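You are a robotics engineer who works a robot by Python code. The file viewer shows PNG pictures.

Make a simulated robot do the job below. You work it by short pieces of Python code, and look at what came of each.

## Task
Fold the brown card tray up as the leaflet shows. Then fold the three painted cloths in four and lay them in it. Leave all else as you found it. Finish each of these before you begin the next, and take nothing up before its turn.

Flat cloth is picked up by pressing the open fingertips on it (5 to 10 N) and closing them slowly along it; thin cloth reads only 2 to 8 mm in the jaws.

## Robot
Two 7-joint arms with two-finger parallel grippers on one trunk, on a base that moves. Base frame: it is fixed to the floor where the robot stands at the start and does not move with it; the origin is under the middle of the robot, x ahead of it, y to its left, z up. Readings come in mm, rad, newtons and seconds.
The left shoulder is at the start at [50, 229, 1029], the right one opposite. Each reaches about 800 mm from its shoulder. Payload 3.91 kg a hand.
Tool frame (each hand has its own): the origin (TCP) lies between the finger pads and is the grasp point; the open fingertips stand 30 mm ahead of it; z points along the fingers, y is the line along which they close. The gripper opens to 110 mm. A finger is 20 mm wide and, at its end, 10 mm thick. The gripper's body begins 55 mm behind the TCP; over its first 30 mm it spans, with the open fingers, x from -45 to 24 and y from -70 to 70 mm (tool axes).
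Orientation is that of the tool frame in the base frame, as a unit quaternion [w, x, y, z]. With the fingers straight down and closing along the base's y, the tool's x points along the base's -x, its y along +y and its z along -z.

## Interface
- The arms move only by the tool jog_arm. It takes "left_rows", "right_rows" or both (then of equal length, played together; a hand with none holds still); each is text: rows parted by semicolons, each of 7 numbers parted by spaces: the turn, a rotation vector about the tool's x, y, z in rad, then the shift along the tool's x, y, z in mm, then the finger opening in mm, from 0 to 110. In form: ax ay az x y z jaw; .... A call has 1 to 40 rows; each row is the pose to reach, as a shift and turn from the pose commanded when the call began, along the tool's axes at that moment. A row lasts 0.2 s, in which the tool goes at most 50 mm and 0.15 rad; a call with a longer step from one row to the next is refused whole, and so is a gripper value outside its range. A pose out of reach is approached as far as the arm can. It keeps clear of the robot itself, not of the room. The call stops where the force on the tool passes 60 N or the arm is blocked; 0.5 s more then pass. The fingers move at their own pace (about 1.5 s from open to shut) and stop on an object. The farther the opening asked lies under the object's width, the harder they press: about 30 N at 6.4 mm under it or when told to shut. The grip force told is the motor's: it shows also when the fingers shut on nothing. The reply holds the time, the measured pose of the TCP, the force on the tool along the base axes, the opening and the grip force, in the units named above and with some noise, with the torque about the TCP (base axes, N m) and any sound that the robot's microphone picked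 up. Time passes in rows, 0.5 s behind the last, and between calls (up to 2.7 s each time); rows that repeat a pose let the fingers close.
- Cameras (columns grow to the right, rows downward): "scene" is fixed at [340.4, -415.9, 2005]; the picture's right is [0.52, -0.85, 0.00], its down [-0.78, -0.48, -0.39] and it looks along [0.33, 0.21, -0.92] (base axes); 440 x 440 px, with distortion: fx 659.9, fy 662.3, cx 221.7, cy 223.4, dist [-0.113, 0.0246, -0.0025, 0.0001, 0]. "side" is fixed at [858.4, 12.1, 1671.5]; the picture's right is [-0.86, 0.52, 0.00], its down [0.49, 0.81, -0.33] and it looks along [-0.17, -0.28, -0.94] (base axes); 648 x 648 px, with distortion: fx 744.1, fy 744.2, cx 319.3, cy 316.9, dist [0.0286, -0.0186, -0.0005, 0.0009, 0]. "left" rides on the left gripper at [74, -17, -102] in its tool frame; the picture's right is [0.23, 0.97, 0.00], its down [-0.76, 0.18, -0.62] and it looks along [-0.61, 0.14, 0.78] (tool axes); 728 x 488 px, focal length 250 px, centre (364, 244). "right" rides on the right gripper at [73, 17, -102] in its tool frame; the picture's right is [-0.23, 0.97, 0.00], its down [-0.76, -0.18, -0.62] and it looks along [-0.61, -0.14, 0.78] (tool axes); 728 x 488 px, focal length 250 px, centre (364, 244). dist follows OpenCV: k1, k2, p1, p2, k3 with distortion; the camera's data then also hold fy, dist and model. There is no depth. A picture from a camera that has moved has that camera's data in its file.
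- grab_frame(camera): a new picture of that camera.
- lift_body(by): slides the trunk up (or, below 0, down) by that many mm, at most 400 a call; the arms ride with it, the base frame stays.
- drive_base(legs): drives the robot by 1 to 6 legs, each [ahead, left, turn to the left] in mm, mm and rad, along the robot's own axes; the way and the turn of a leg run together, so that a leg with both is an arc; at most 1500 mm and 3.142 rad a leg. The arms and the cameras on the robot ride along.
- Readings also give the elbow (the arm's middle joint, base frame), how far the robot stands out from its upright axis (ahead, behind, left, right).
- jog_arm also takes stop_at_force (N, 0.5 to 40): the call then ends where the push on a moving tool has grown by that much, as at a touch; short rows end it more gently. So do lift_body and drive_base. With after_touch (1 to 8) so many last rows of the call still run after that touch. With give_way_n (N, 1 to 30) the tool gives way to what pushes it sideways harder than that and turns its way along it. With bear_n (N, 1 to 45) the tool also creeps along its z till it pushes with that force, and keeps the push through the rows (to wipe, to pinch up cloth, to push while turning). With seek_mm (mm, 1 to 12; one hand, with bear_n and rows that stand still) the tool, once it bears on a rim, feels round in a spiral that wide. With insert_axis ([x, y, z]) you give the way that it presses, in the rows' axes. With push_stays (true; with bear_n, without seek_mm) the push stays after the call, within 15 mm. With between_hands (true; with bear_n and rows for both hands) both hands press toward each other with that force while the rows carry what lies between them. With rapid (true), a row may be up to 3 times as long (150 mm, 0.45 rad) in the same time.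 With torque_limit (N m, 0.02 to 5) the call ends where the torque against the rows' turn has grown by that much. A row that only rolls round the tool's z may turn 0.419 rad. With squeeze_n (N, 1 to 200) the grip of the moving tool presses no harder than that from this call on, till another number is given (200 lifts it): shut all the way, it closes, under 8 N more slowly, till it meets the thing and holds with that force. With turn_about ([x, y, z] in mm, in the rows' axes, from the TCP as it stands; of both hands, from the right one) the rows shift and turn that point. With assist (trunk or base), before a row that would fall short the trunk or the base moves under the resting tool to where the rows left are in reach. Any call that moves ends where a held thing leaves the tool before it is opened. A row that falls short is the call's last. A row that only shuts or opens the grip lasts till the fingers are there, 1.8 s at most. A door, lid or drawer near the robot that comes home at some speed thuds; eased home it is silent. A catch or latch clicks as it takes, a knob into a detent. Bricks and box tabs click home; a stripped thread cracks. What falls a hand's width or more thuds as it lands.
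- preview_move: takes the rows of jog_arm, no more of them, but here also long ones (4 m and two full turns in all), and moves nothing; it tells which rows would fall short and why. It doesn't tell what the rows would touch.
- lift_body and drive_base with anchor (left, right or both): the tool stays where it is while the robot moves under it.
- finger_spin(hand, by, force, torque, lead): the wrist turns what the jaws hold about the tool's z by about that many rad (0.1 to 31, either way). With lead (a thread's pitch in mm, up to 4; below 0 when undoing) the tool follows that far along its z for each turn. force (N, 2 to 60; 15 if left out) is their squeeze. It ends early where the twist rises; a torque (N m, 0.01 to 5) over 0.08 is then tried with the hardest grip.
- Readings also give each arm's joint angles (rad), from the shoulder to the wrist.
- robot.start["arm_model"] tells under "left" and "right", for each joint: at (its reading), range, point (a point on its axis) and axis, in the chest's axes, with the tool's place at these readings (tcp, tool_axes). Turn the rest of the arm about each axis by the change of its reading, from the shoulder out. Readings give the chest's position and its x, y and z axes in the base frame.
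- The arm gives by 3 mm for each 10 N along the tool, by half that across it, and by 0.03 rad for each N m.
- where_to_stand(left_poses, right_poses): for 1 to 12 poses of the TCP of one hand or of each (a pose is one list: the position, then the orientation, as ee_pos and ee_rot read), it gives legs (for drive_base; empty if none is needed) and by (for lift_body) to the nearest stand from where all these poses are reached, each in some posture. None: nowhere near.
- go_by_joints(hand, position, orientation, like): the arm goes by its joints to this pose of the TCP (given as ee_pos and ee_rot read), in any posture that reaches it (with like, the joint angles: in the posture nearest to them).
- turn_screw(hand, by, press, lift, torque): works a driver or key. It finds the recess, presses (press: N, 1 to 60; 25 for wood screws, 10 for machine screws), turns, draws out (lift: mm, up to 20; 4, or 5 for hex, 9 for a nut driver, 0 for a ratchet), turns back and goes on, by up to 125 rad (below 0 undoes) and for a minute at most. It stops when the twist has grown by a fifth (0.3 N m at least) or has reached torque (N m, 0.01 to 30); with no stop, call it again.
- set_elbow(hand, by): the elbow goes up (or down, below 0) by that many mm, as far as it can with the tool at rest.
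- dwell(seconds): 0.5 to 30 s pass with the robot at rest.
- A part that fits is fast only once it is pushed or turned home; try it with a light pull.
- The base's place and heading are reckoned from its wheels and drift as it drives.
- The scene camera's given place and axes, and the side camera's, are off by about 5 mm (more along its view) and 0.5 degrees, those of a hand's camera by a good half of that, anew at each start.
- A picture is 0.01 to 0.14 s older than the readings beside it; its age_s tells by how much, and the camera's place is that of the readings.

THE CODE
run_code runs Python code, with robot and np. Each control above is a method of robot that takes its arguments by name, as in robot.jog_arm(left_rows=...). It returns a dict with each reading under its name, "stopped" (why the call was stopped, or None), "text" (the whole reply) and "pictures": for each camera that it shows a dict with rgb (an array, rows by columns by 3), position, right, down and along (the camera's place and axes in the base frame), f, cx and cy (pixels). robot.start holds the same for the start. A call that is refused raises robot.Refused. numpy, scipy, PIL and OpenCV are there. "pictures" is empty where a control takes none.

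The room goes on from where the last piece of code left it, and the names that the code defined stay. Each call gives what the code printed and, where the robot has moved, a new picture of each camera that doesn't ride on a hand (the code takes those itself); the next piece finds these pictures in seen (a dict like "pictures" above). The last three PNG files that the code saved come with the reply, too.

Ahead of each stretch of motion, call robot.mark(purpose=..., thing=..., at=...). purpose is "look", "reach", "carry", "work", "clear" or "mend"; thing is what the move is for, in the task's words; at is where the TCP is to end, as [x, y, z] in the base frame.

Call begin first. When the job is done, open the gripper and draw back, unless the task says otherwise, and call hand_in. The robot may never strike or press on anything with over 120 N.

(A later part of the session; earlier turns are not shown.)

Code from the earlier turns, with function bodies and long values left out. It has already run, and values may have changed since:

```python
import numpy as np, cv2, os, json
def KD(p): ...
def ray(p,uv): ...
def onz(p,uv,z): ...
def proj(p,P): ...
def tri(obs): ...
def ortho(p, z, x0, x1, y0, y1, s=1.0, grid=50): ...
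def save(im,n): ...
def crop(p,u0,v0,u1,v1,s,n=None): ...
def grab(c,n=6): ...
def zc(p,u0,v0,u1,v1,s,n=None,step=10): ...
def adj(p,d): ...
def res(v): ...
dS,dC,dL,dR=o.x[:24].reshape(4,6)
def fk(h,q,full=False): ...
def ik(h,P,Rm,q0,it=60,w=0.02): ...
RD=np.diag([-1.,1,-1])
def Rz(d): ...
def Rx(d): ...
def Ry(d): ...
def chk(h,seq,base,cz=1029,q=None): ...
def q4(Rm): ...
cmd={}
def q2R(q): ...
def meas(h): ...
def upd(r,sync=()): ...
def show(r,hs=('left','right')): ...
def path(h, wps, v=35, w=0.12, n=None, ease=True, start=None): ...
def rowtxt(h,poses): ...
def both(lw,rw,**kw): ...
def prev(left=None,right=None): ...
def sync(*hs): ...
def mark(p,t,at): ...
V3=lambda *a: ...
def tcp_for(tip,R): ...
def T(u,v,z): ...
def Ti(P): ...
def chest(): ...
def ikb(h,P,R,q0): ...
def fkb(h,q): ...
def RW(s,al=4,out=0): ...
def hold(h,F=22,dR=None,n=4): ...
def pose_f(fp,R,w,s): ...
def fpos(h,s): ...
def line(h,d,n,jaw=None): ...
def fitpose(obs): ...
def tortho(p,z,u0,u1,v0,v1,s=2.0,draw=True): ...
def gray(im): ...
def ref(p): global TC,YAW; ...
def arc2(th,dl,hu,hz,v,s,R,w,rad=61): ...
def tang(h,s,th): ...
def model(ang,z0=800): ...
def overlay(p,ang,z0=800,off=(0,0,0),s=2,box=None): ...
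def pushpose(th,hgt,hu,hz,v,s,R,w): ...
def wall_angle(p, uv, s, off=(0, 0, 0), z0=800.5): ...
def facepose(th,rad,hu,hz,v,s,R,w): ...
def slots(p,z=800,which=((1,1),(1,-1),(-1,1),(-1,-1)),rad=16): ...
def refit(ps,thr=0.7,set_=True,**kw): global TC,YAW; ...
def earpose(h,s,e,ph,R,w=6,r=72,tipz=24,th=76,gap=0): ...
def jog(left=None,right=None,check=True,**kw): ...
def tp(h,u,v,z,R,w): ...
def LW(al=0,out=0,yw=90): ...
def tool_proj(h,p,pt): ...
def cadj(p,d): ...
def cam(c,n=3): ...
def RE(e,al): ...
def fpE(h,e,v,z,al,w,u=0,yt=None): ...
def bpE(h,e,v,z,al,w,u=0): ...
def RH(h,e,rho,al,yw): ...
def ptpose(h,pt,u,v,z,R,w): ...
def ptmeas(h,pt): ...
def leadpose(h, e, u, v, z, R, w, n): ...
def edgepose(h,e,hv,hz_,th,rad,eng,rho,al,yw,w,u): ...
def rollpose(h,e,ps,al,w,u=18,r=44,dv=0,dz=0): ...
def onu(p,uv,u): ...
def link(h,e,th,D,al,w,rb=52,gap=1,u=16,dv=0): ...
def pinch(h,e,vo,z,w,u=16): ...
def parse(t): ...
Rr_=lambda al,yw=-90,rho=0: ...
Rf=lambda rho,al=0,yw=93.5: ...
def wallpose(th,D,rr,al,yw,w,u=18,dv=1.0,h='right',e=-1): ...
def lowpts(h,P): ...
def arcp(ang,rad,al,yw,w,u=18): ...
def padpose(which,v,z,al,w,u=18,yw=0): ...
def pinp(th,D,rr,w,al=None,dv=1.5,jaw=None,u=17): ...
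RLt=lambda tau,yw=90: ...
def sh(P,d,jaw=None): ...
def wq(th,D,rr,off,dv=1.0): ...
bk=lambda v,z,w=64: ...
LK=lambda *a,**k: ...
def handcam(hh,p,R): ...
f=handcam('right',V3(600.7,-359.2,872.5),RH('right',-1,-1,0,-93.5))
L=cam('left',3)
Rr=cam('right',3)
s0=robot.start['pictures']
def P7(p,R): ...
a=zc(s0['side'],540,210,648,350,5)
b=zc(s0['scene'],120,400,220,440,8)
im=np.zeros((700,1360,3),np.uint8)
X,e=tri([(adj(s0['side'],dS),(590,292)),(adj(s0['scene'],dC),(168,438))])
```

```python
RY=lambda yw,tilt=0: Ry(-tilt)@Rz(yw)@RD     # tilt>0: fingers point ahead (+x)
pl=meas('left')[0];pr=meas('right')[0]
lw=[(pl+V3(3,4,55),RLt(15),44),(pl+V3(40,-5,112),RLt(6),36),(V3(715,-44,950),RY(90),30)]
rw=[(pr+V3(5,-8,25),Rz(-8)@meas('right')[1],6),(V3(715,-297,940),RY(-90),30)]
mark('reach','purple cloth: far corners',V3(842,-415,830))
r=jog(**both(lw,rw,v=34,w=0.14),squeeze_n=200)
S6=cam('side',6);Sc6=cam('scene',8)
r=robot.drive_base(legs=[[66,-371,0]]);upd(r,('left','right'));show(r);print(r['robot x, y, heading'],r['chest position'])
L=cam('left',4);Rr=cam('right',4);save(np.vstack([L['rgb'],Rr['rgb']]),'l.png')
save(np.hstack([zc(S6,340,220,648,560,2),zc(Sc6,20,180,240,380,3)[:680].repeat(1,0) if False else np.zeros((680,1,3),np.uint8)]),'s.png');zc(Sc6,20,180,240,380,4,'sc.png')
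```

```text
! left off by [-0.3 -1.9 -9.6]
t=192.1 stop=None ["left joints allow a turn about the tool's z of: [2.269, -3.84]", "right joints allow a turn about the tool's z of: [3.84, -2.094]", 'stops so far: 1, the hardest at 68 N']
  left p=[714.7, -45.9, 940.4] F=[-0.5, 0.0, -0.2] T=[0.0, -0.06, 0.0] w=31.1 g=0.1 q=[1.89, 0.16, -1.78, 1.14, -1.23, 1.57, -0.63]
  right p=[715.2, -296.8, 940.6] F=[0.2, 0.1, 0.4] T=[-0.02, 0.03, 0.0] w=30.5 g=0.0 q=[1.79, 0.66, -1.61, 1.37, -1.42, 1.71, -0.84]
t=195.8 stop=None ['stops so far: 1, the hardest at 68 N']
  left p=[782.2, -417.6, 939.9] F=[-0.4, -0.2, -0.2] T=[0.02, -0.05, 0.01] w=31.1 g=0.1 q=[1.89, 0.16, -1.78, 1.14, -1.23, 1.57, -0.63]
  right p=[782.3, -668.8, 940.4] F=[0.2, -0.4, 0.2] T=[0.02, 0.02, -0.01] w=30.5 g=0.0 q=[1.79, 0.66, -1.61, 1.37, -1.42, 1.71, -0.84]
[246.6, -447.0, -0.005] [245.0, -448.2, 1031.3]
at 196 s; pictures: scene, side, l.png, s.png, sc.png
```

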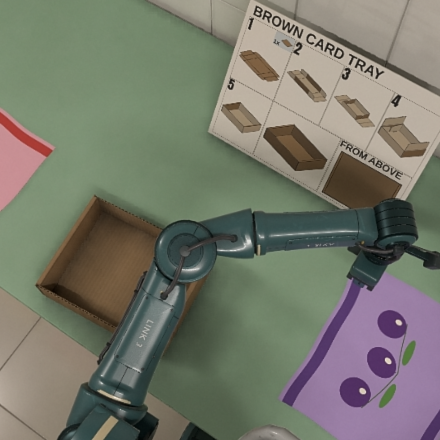

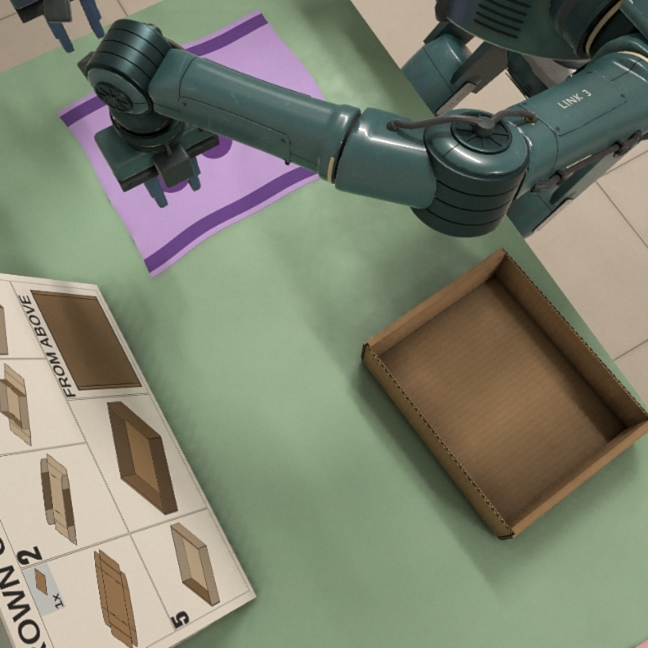

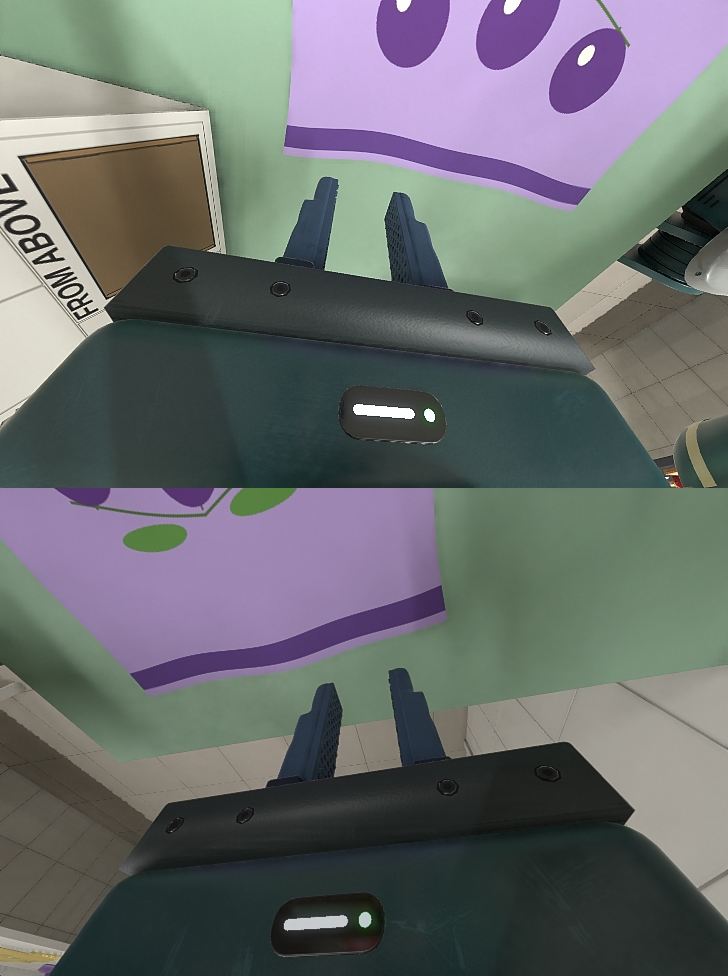

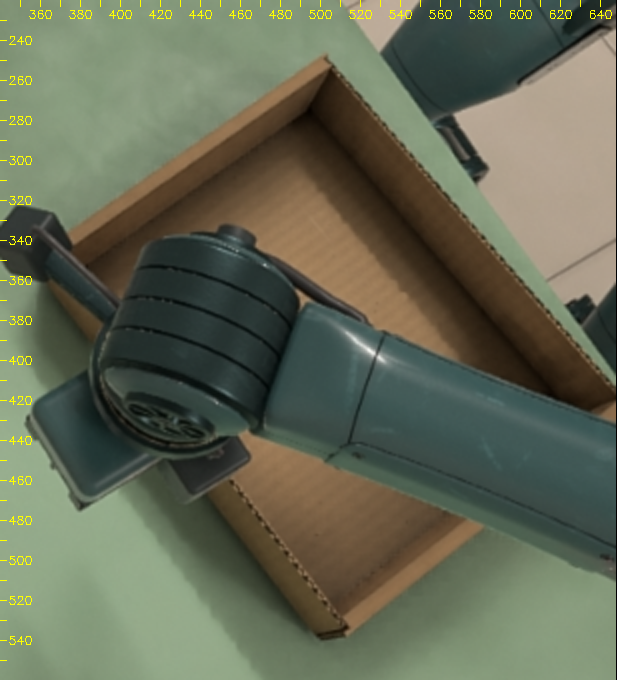

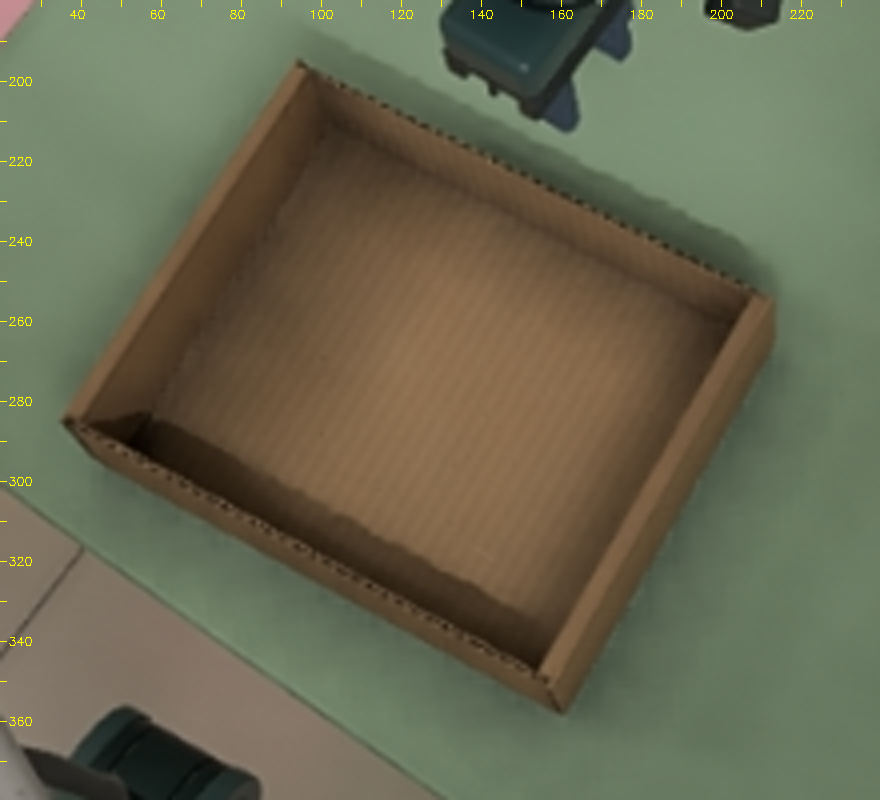

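```python
ZT={'left':797.5+1.0,'right':797.5+4.5}   # told height of the table top for each hand
def oview(hh,p,x0,x1,y0,y1,s=2,dz=1): return ortho(p,ZT[hh]+dz,x0,x1,y0,y1,s)
def cmask(im,col):
    a=cv2.GaussianBlur(im.astype(np.float32),(0,0),0.8);R_,G_,B_=a[...,0],a[...,1],a[...,2]
    if col=='purple': m=(B_-G_)/(G_+20)>0.03
    if col=='pink': m=(R_-G_)/(G_+20)>0.06
    if col=='yellow': m=((R_-B_)/(G_+20)>0.25)
    return m
def corners(hh,p,col,guess,rad=30,s=4,dz=1):
    out=[]
    for (x,y),(sx,sy) in guess:
        im=ortho(p,ZT[hh]+dz,x-rad,x+rad,y-rad,y+rad,s,grid=0);m=cmask(im,col)
        v,u=np.nonzero(m)
        if len(v)==0: out.append(None);continue
        X=x+rad-v/s;Y=y+rad-u/s;k=np.argmax(sx*X+sy*Y)
        out.append(V3(X[k]+0.5*sx,Y[k]+0.5*sy,0)[:2].round(1))
    return out
cl=corners('left',L,'purple',[((857,-395),(1,1)),((535,-400),(-1,1))])
cr=corners('right',Rr,'purple',[((857,-680),(1,-1)),((535,-685),(-1,-1))])
print(cl,cr)
save(np.hstack([oview('left',L,500,900,-550,-350),oview('right',Rr,500,900,-740,-540)]),'l.png')
```

```text
[array([ 856.8, -388.2]), array([ 539. , -396.8])] [array([ 856. , -673.8]), array([ 539.2, -681.2])]
at 196 s; pictures: l.png
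```

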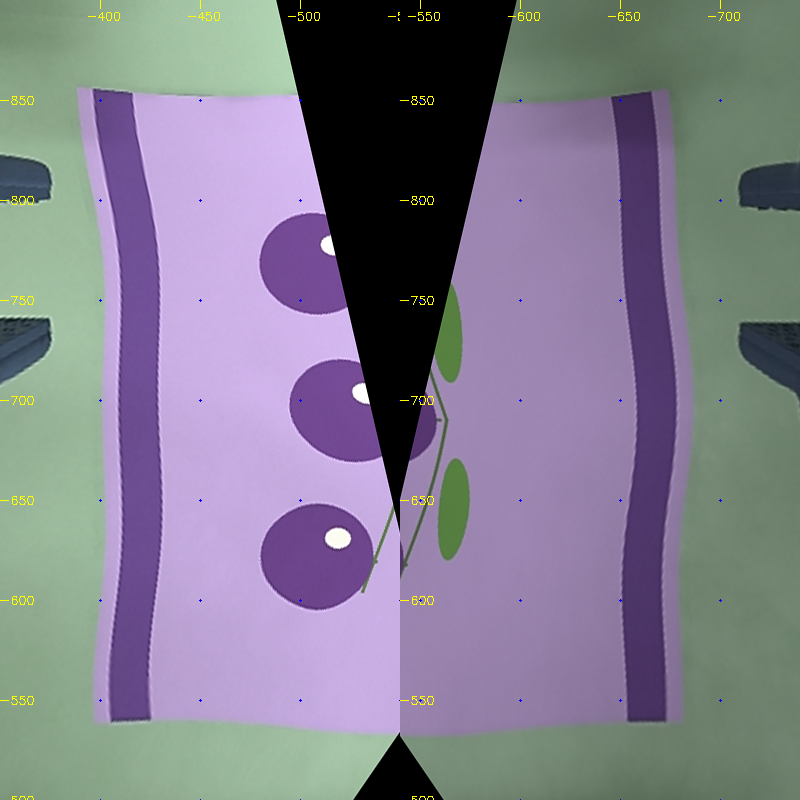

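```python
def tipP(hh,x,y,z,R,w): return (tcp_for(V3(x,y,ZT[hh]+z),R),R,w)
def tipm(hh):
    p,R=meas(hh);return (p+30*R[:,2]-[0,0,ZT[hh]]).round(1)
W0=32
G={'left':(834.5,-407,RY(90)),'right':(833.5,-659,RY(-90))}
lw=[tipP('left',828,-408,40,RY(90),W0),tipP('left',*G['left'][:2],3.5,RY(90),W0)]
rw=[tipP('right',828,-660,40,RY(-90),W0),tipP('right',*G['right'][:2],3.5,RY(-90),W0)]
mark('reach','purple cloth: far corners',lw[-1][0])
r=jog(**both(lw,rw,v=30))
print(tipm('left'),tipm('right'))
def pinchrows(hh,w0,d,pre=3,step=5):
    p,R,_=cmd[hh];ws=list(np.arange(w0-step,11.9,-step))+[0,0]
    return [(p,R,w0)]*pre+[(p+np.array(d,float)*(w0-max(w,3))/2,R,float(w)) for w in ws]
mark('work','purple cloth: pinch the far corners',cmd['left'][0]+V3(-14,0,-3))
r=jog(left=pinchrows('left',W0,(-1,0,0)),right=pinchrows('right',W0,(-1,0,0)),bear_n=7)
print(tipm('left'),tipm('right'))
L=cam('left',3);Rr=cam('right',3);save(np.vstack([zc(L,240,90,480,270,3),zc(Rr,240,90,480,270,3)]),'l.png')
```

```text
t=197.4 stop=None ["left joints allow a turn about the tool's z of: [2.094, -3.84]", "right joints allow a turn about the tool's z of: [4.014, -1.92]", 'stops so far: 1, the hardest at 68 N']
  left p=[833.9, -406.7, 831.9] F=[-0.4, -0.4, -0.1] T=[0.05, -0.03, 0.0] w=31.1 g=0.0 q=[1.67, 0.07, -1.84, 0.86, -1.32, 1.44, -0.81]
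  right p=[833.5, -658.7, 835.8] F=[0.3, -0.1, 0.4] T=[-0.01, 0.04, 0.0] w=30.5 g=0.1 q=[1.61, 0.51, -1.66, 1.11, -1.51, 1.53, -0.97]
[ 834.  -406.7    3.4] [ 833.4 -658.8    3.8]
t=199.4 stop=None ["left joints allow a turn about the tool's z of: [2.269, -3.84]", "right joints allow a turn about the tool's z of: [3.84, -2.094]", 'stops so far: 1, the hardest at 68 N']
  left p=[819.9, -407.7, 829.7] F=[1.2, -1.5, 7.1] T=[-0.04, -0.07, -0.03] w=8.6 g=19.0 q=[1.68, 0.11, -1.85, 0.97, -1.33, 1.41, -0.75]
  right p=[819.3, -657.9, 834.4] F=[1.8, 0.9, 6.9] T=[0.06, 0.0, 0.0] w=0.0 g=1.8 q=[1.6, 0.56, -1.66, 1.22, -1.52, 1.51, -0.92]
[ 820.1 -407.9    1.2] [ 819.6 -657.7    2.4]
at 199 s; pictures: scene, side, l.png
```

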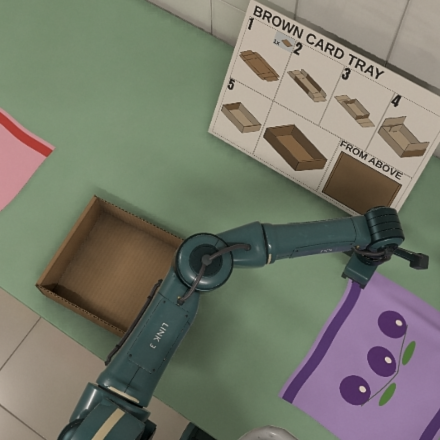

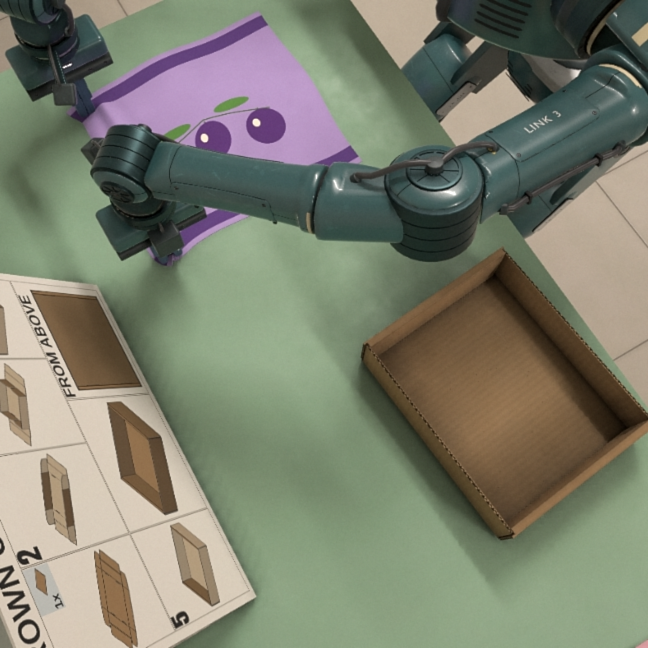

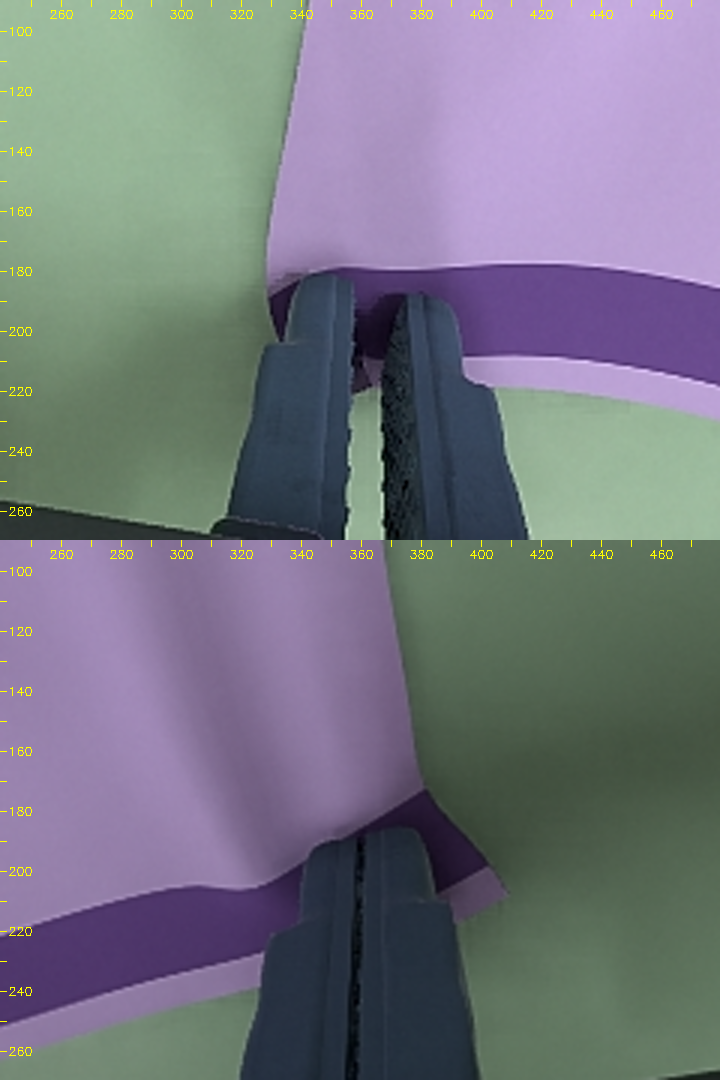

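```python
g=robot.grab_frame(camera='left');print({k:v for k,v in g.items() if 'grip' in k or 'finger' in k or 'force' in k})
L=cam('left',6);Rr=cam('right',6);S=cam('side',6)
def br(im,gm=0.65): return np.clip((im/255.)**gm*255,0,255).astype(np.uint8)
save(np.vstack([br(zc(L,300,150,430,240,7)),br(zc(Rr,300,150,430,240,7))]),'l.png')
save(np.hstack([br(zc(S,120,200,220,300,6)),br(zc(S,40,60,140,160,6))]),'s.png')
save(np.vstack([L['rgb'],Rr['rgb']]),'r.png')
```

```text
{}
at 199 s; pictures: l.png, s.png, r.png
```

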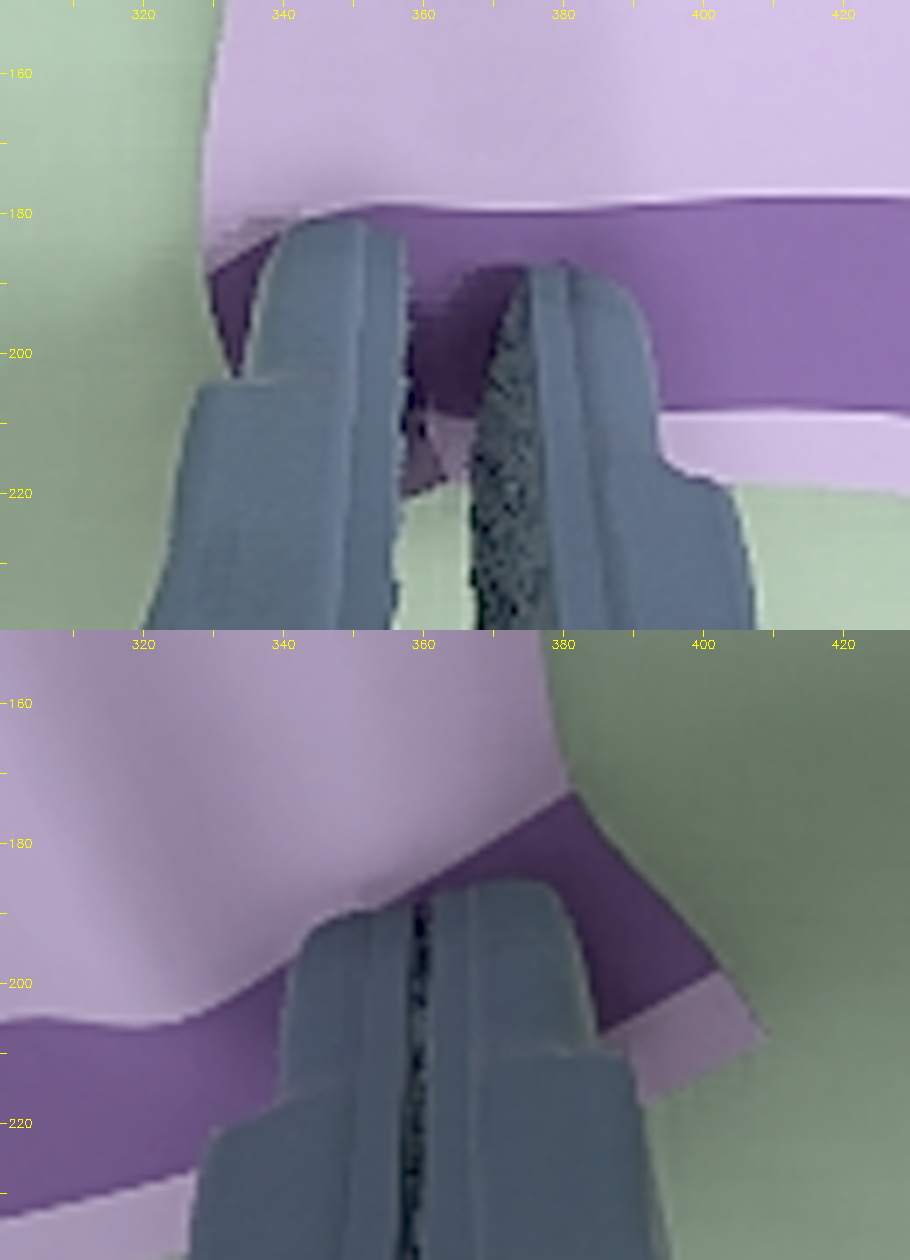

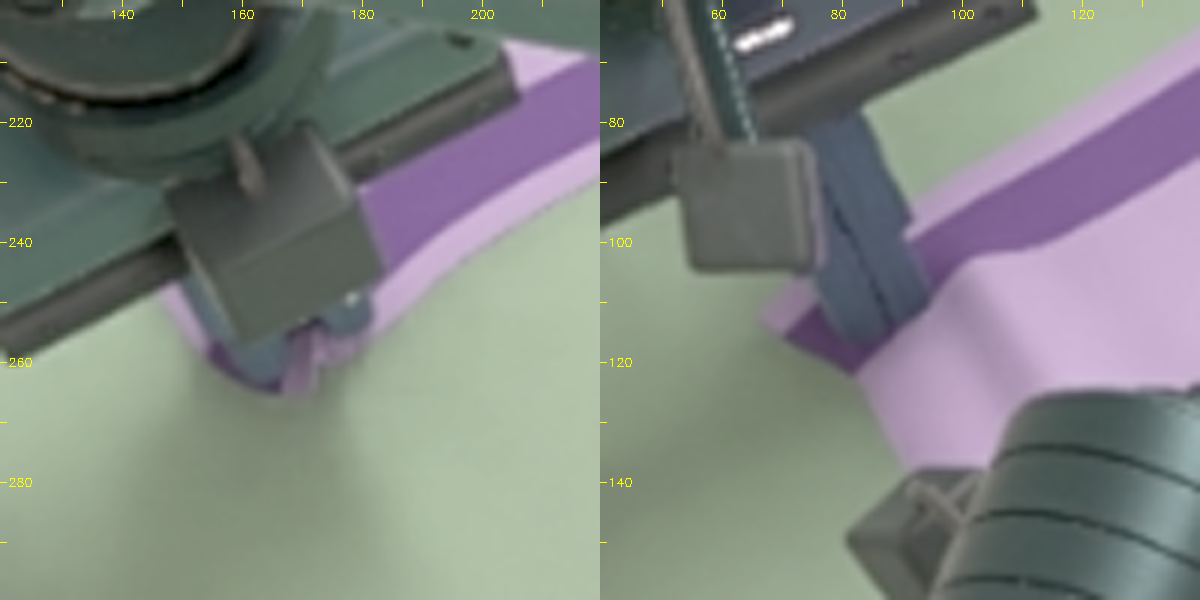

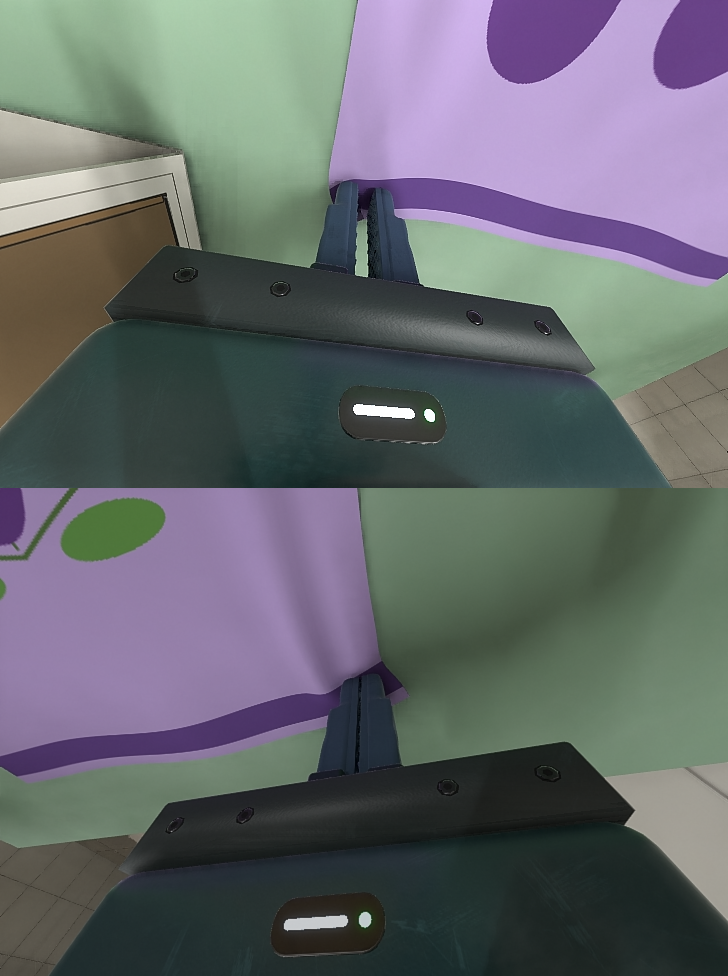

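```python
r=robot.dwell(seconds=0.5);upd(r);show(r)
L=cam('left',4);Rr=cam('right',4)
save(np.hstack([oview('left',L,740,880,-520,-370,4),oview('right',Rr,740,880,-700,-550,4)]),'l.png')
```

```text
t=199.9 stop=None ['stops so far: 1, the hardest at 68 N']
  left p=[819.8, -407.6, 829.8] F=[1.1, -1.5, 6.7] T=[-0.01, -0.08, -0.03] w=8.6 g=18.7 q=[1.68, 0.12, -1.85, 0.97, -1.33, 1.41, -0.75]
  right p=[819.3, -657.9, 834.4] F=[1.8, 1.1, 6.6] T=[0.05, 0.0, 0.0] w=0.0 g=2.3 q=[1.6, 0.56, -1.66, 1.22, -1.52, 1.51, -0.92]
at 200 s; pictures: scene, side, l.png
```

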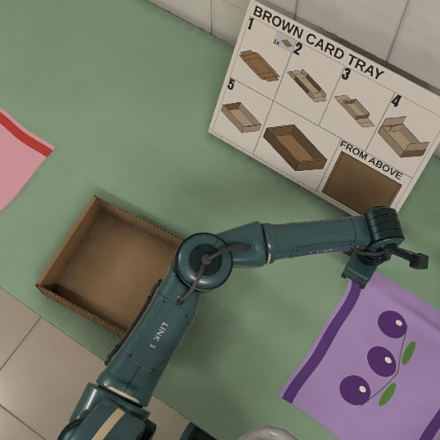

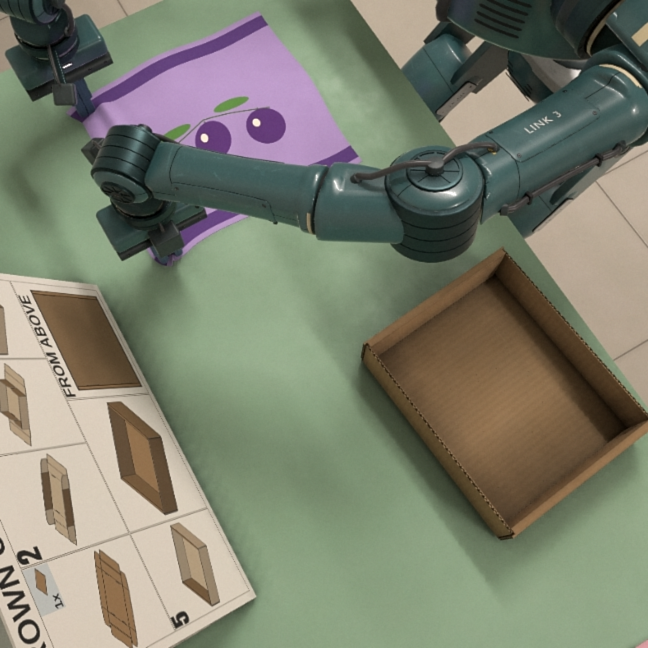

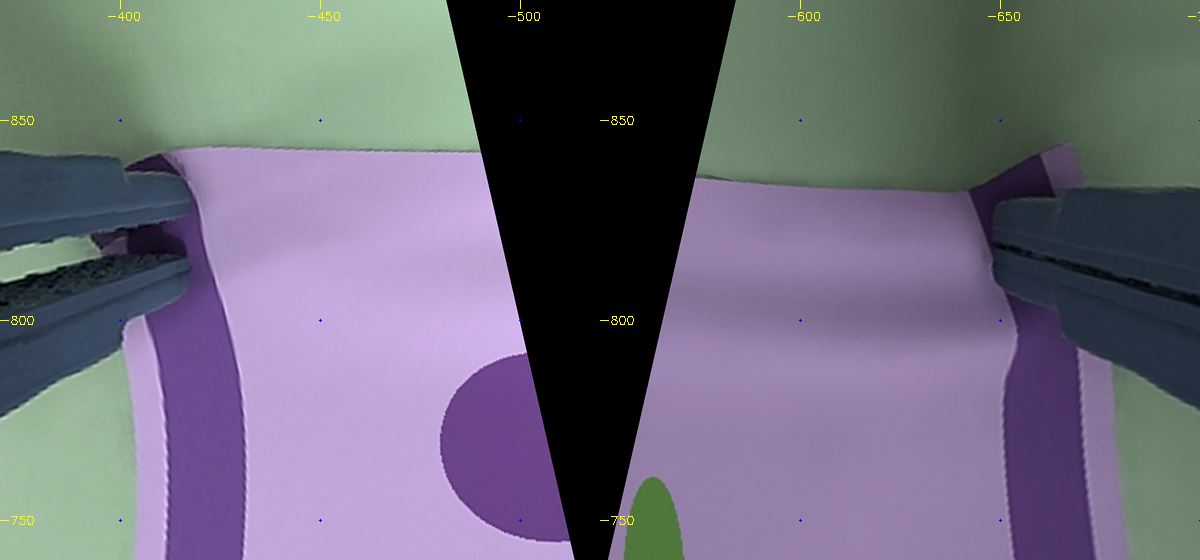

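```python
W0=60
lw=[tipP('left',820,-408,8,RY(90),20),tipP('left',815,-408,22,RY(90),W0)]
rw=[tipP('right',820,-658,8,RY(-90),14),tipP('right',815,-658,22,RY(-90),W0)]
mark('mend','purple cloth: far corners, wider pinch',lw[-1][0])
r=jog(**both(lw,rw,v=20));sync('left','right');print(tipm('left'),tipm('right'))
L=cam('left',4);Rr=cam('right',4)
save(np.hstack([oview('left',L,740,880,-520,-370,4),oview('right',Rr,740,880,-700,-550,4)]),'l.png')
save(np.vstack([L['rgb'],Rr['rgb']]),'r.png')
```

```text
! left off by [ 0.2  1.  -4.1]
  ! right off by [ 0.1 -1.  -4.1]
t=201.4 stop=None ["left joints allow a turn about the tool's z of: [2.269, -3.84]", "right joints allow a turn about the tool's z of: [3.84, -2.094]", 'stops so far: 1, the hardest at 68 N']
  left p=[815.2, -407.0, 846.4] F=[-0.5, -0.1, -0.1] T=[0.01, -0.05, -0.01] w=59.5 g=0.1 q=[1.71, 0.12, -1.84, 1.0, -1.32, 1.45, -0.73]
  right p=[815.1, -659.0, 849.9] F=[0.3, -0.1, 0.2] T=[0.0, 0.03, -0.02] w=59.8 g=0.1 q=[1.63, 0.57, -1.65, 1.23, -1.51, 1.56, -0.92]
[ 815.2 -406.8   17.9] [ 814.8 -659.2   17.9]
at 201 s; pictures: scene, side, l.png, r.png
```

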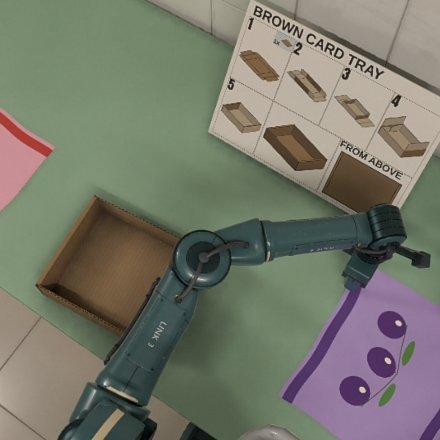

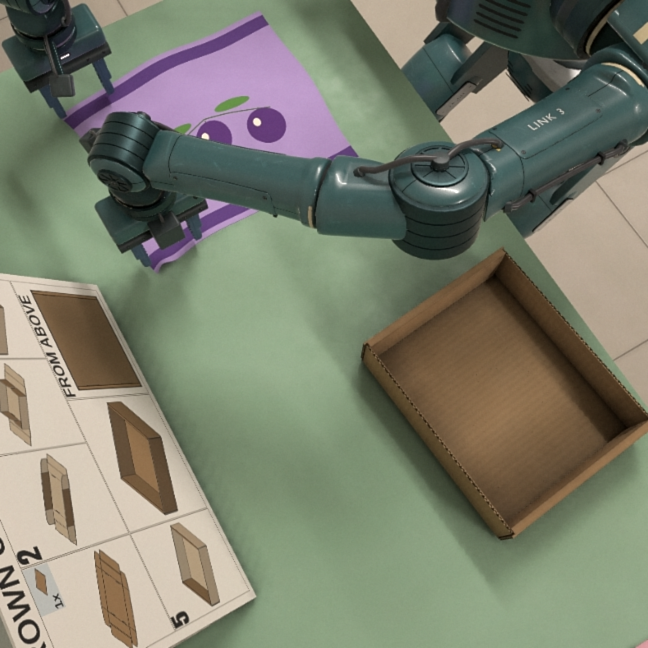

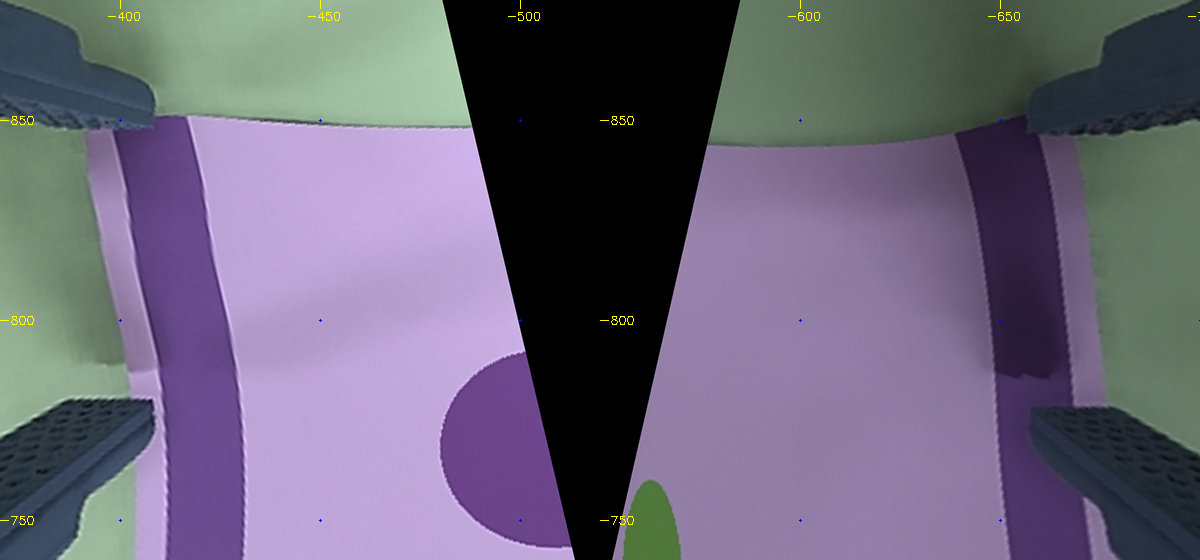

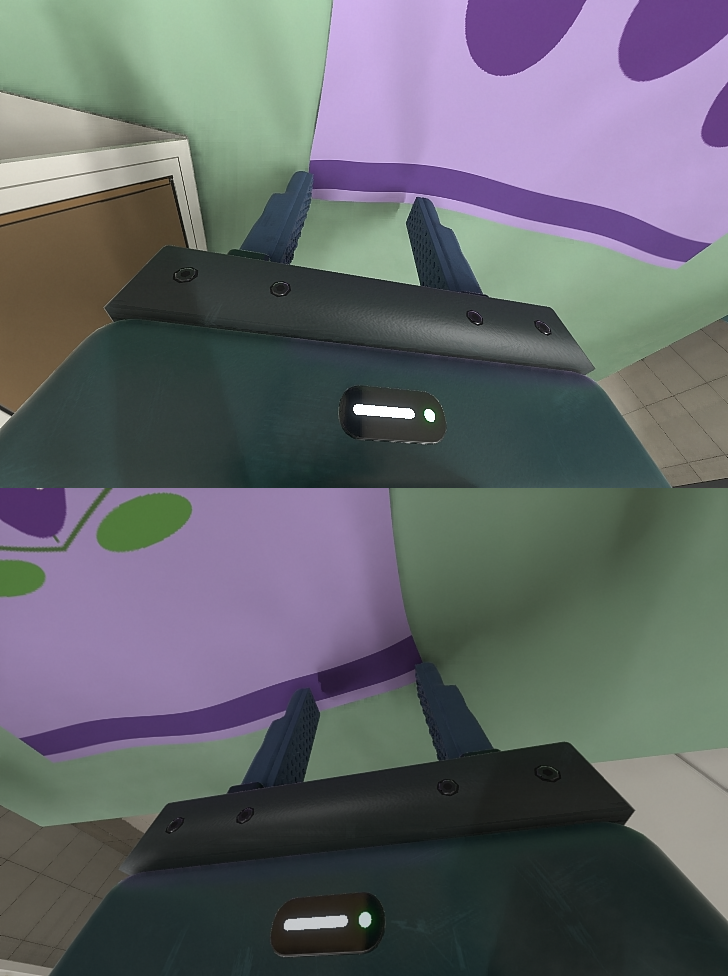

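```python
lw=[tipP('left',815,-411,3.5,RY(90),W0)];rw=[tipP('right',814,-658,4,RY(-90),W0)]
mark('reach','purple cloth: far corners',lw[-1][0])
r=jog(**both(lw,rw,v=10))
mark('work','purple cloth: pinch the far corners',cmd['left'][0]+V3(-28,0,-3))
r=jog(left=pinchrows('left',W0,(-1,0,0),step=6),right=pinchrows('right',W0,(-1,0,0),step=6),bear_n=7)
print(tipm('left'),tipm('right'))
L=cam('left',3);Rr=cam('right',3);save(np.vstack([zc(L,240,70,480,250,3),zc(Rr,240,70,480,250,3)]),'l.png')
S=cam('side',4);save(np.hstack([br(zc(S,130,190,230,290,6)),br(zc(S,50,50,150,150,6))]),'s.png')
```

```text
t=202.4 stop=None ["left joints allow a turn about the tool's z of: [2.269, -3.84]", "right joints allow a turn about the tool's z of: [3.84, -2.094]", 'stops so far: 1, the hardest at 68 N']
  left p=[814.9, -410.7, 832.3] F=[-0.5, -0.2, -0.1] T=[0.03, -0.05, 0.0] w=59.5 g=0.1 q=[1.69, 0.12, -1.84, 0.99, -1.33, 1.42, -0.74]
  right p=[812.9, -657.6, 836.3] F=[0.2, -0.1, 0.3] T=[0.0, 0.02, -0.02] w=59.8 g=0.0 q=[1.61, 0.58, -1.65, 1.25, -1.52, 1.52, -0.9]
t=205.2 stop=None ["left joints allow a turn about the tool's z of: [2.269, -3.665]", "right joints allow a turn about the tool's z of: [3.84, -2.094]", 'stops so far: 1, the hardest at 68 N']
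  left p=[786.8, -411.4, 829.7] F=[1.0, -0.9, 6.6] T=[0.0, -0.11, 0.0] w=3.0 g=7.2 q=[1.71, 0.18, -1.84, 1.18, -1.35, 1.39, -0.61]
  right p=[785.5, -656.8, 834.1] F=[1.7, 1.0, 6.6] T=[0.03, -0.02, 0.0] w=3.4 g=11.4 q=[1.61, 0.66, -1.65, 1.42, -1.54, 1.51, -0.81]
[ 786.8 -411.6    1.2] [ 785.8 -656.8    2.1]
at 205 s; pictures: scene, side, l.png, s.png
```

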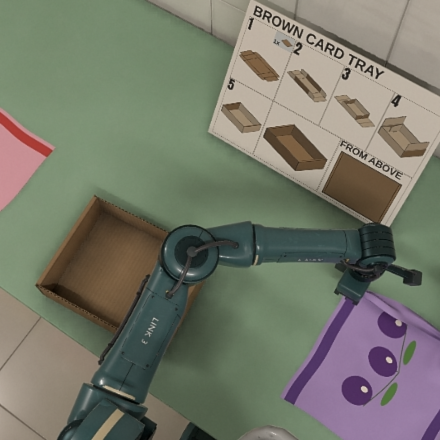

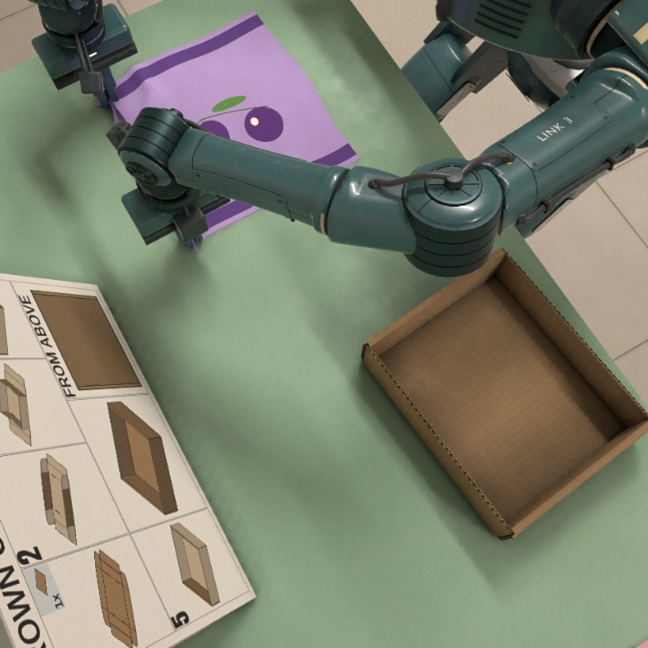

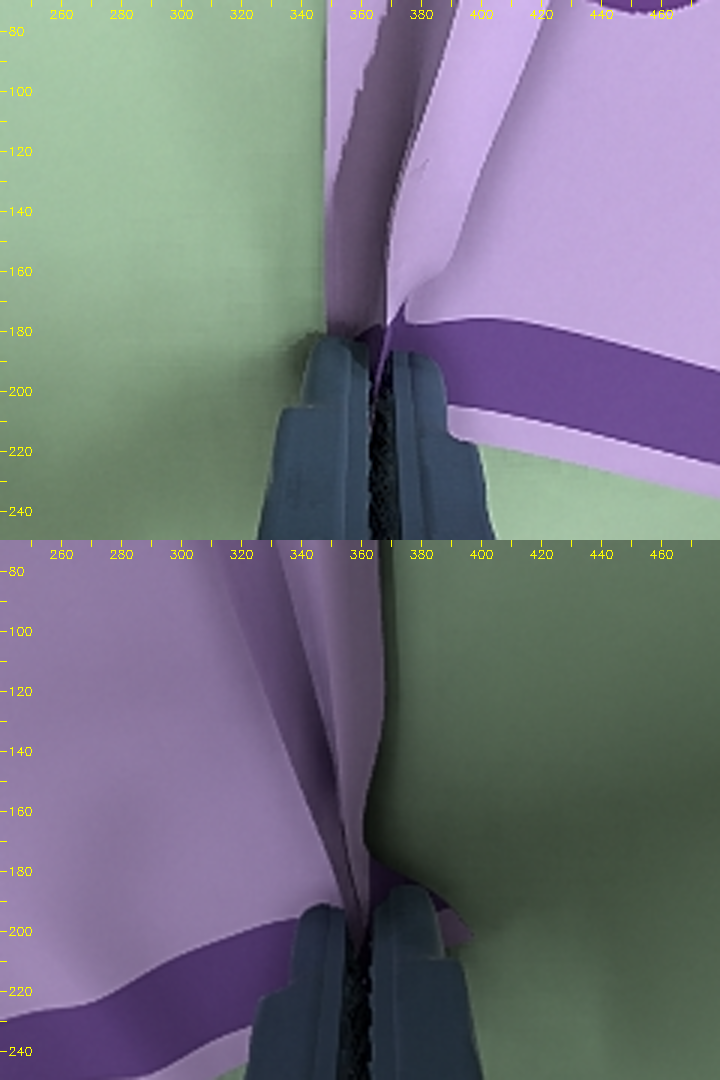

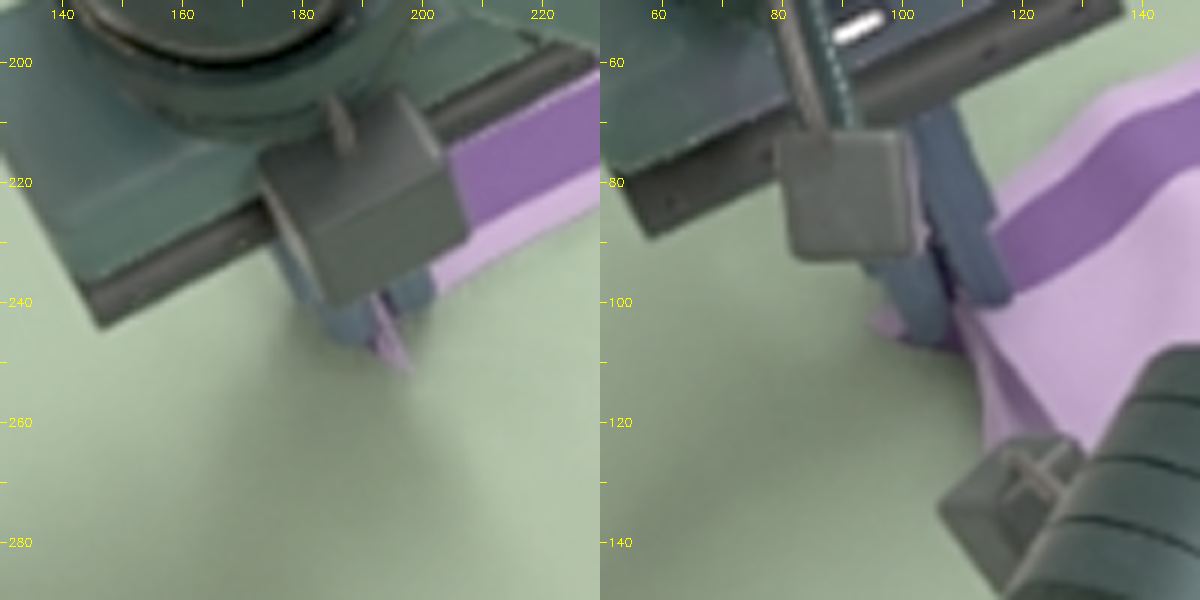

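```python
L=cam('left',3);Rr=cam('right',3)
cl=corners('left',L,'purple',[((540,-397),(-1,1))]);cr=corners('right',Rr,'purple',[((540,-681),(-1,-1))]);print(cl,cr)
arc=[(780,14,0),(762,36,1),(733,64,3),(700,80,5),(667,64,7),(632,36,9),(606,14,10)]
def arcw(hh,y0,y1,yw): return [tipP(hh,x,y0+(y1-y0)*i/6,z+4,RY(yw,t),0) for i,(x,z,t) in enumerate(arc)]
lw=arcw('left',-411.6,-413,90);rw=arcw('right',-656.8,-660,-90)
mark('work','purple cloth: first fold',lw[-1][0])
r=jog(**both(lw,rw,v=22),squeeze_n=25);sync('left','right');print(tipm('left'),tipm('right'))
L=cam('left',3);Rr=cam('right',3);save(np.vstack([L['rgb'],Rr['rgb']]),'l.png')
```

```text
[array([ 545.5, -398.8])] [array([ 548., -682.])]
  ! left off by [-1.   1.2 -3. ]
t=208.5 stop=None ["left joints allow a turn about the tool's z of: [3.142, -2.793]", "right joints allow a turn about the tool's z of: [3.316, -2.618]", 'stops so far: 1, the hardest at 68 N']
  left p=[599.8, -411.8, 843.0] F=[-0.4, -0.1, 0.8] T=[-0.04, 0.0, -0.02] w=2.5 g=29.6 q=[1.9, 0.36, -1.88, 2.11, -1.57, 1.28, 0.15]
  right p=[600.5, -660.9, 848.0] F=[0.1, 0.0, 0.4] T=[0.03, 0.05, 0.0] w=3.0 g=30.0 q=[1.67, 1.08, -1.66, 2.34, -1.7, 1.49, -0.31]
[ 604.8 -411.6   14.9] [ 605.4 -661.    16.4]
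at 209 s; pictures: scene, side, l.png
```

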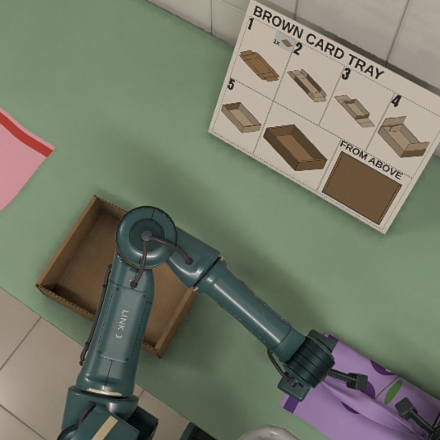

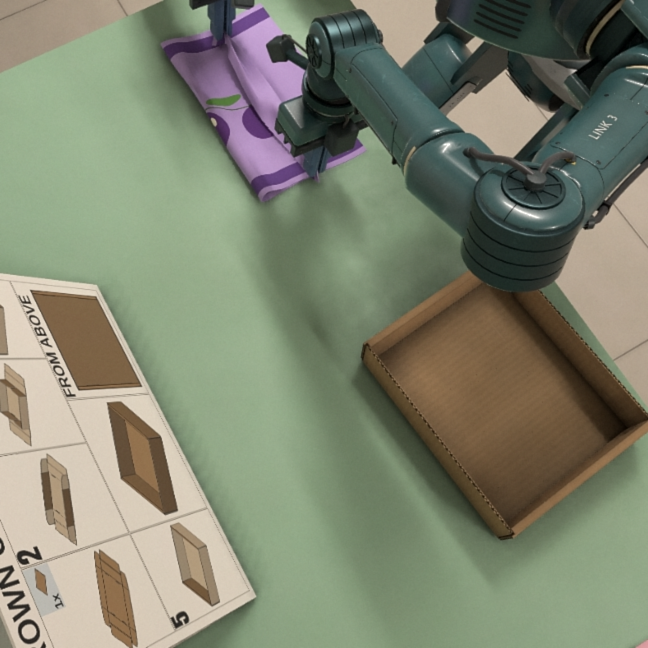

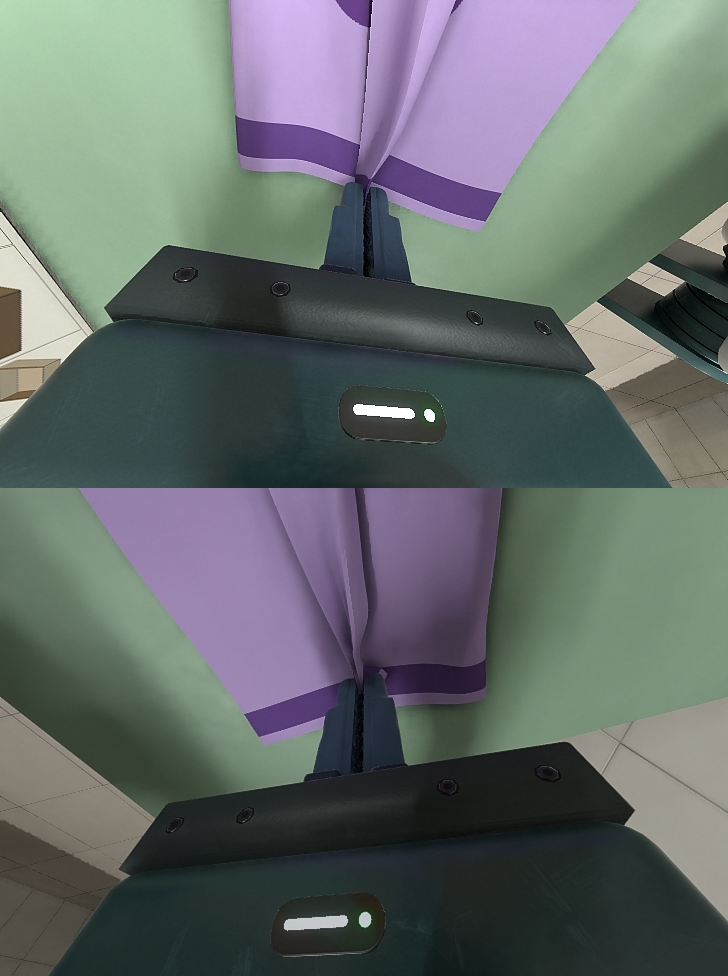

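```python
cl=corners('left',L,'purple',[((535,-397),(-1,1))]);cr=corners('right',Rr,'purple',[((535,-681),(-1,-1))]);print(cl,cr)
save(np.hstack([oview('left',L,500,730,-520,-370,3.5),oview('right',Rr,500,730,-710,-560,3.5)]),'l.png')
S=cam('side',6);save(br(zc(S,140,0,380,220,4)),'s.png')
```

```text
[array([ 564.2, -366.5])] [array([ 528.5, -689. ])]
at 209 s; pictures: l.png, s.png
```

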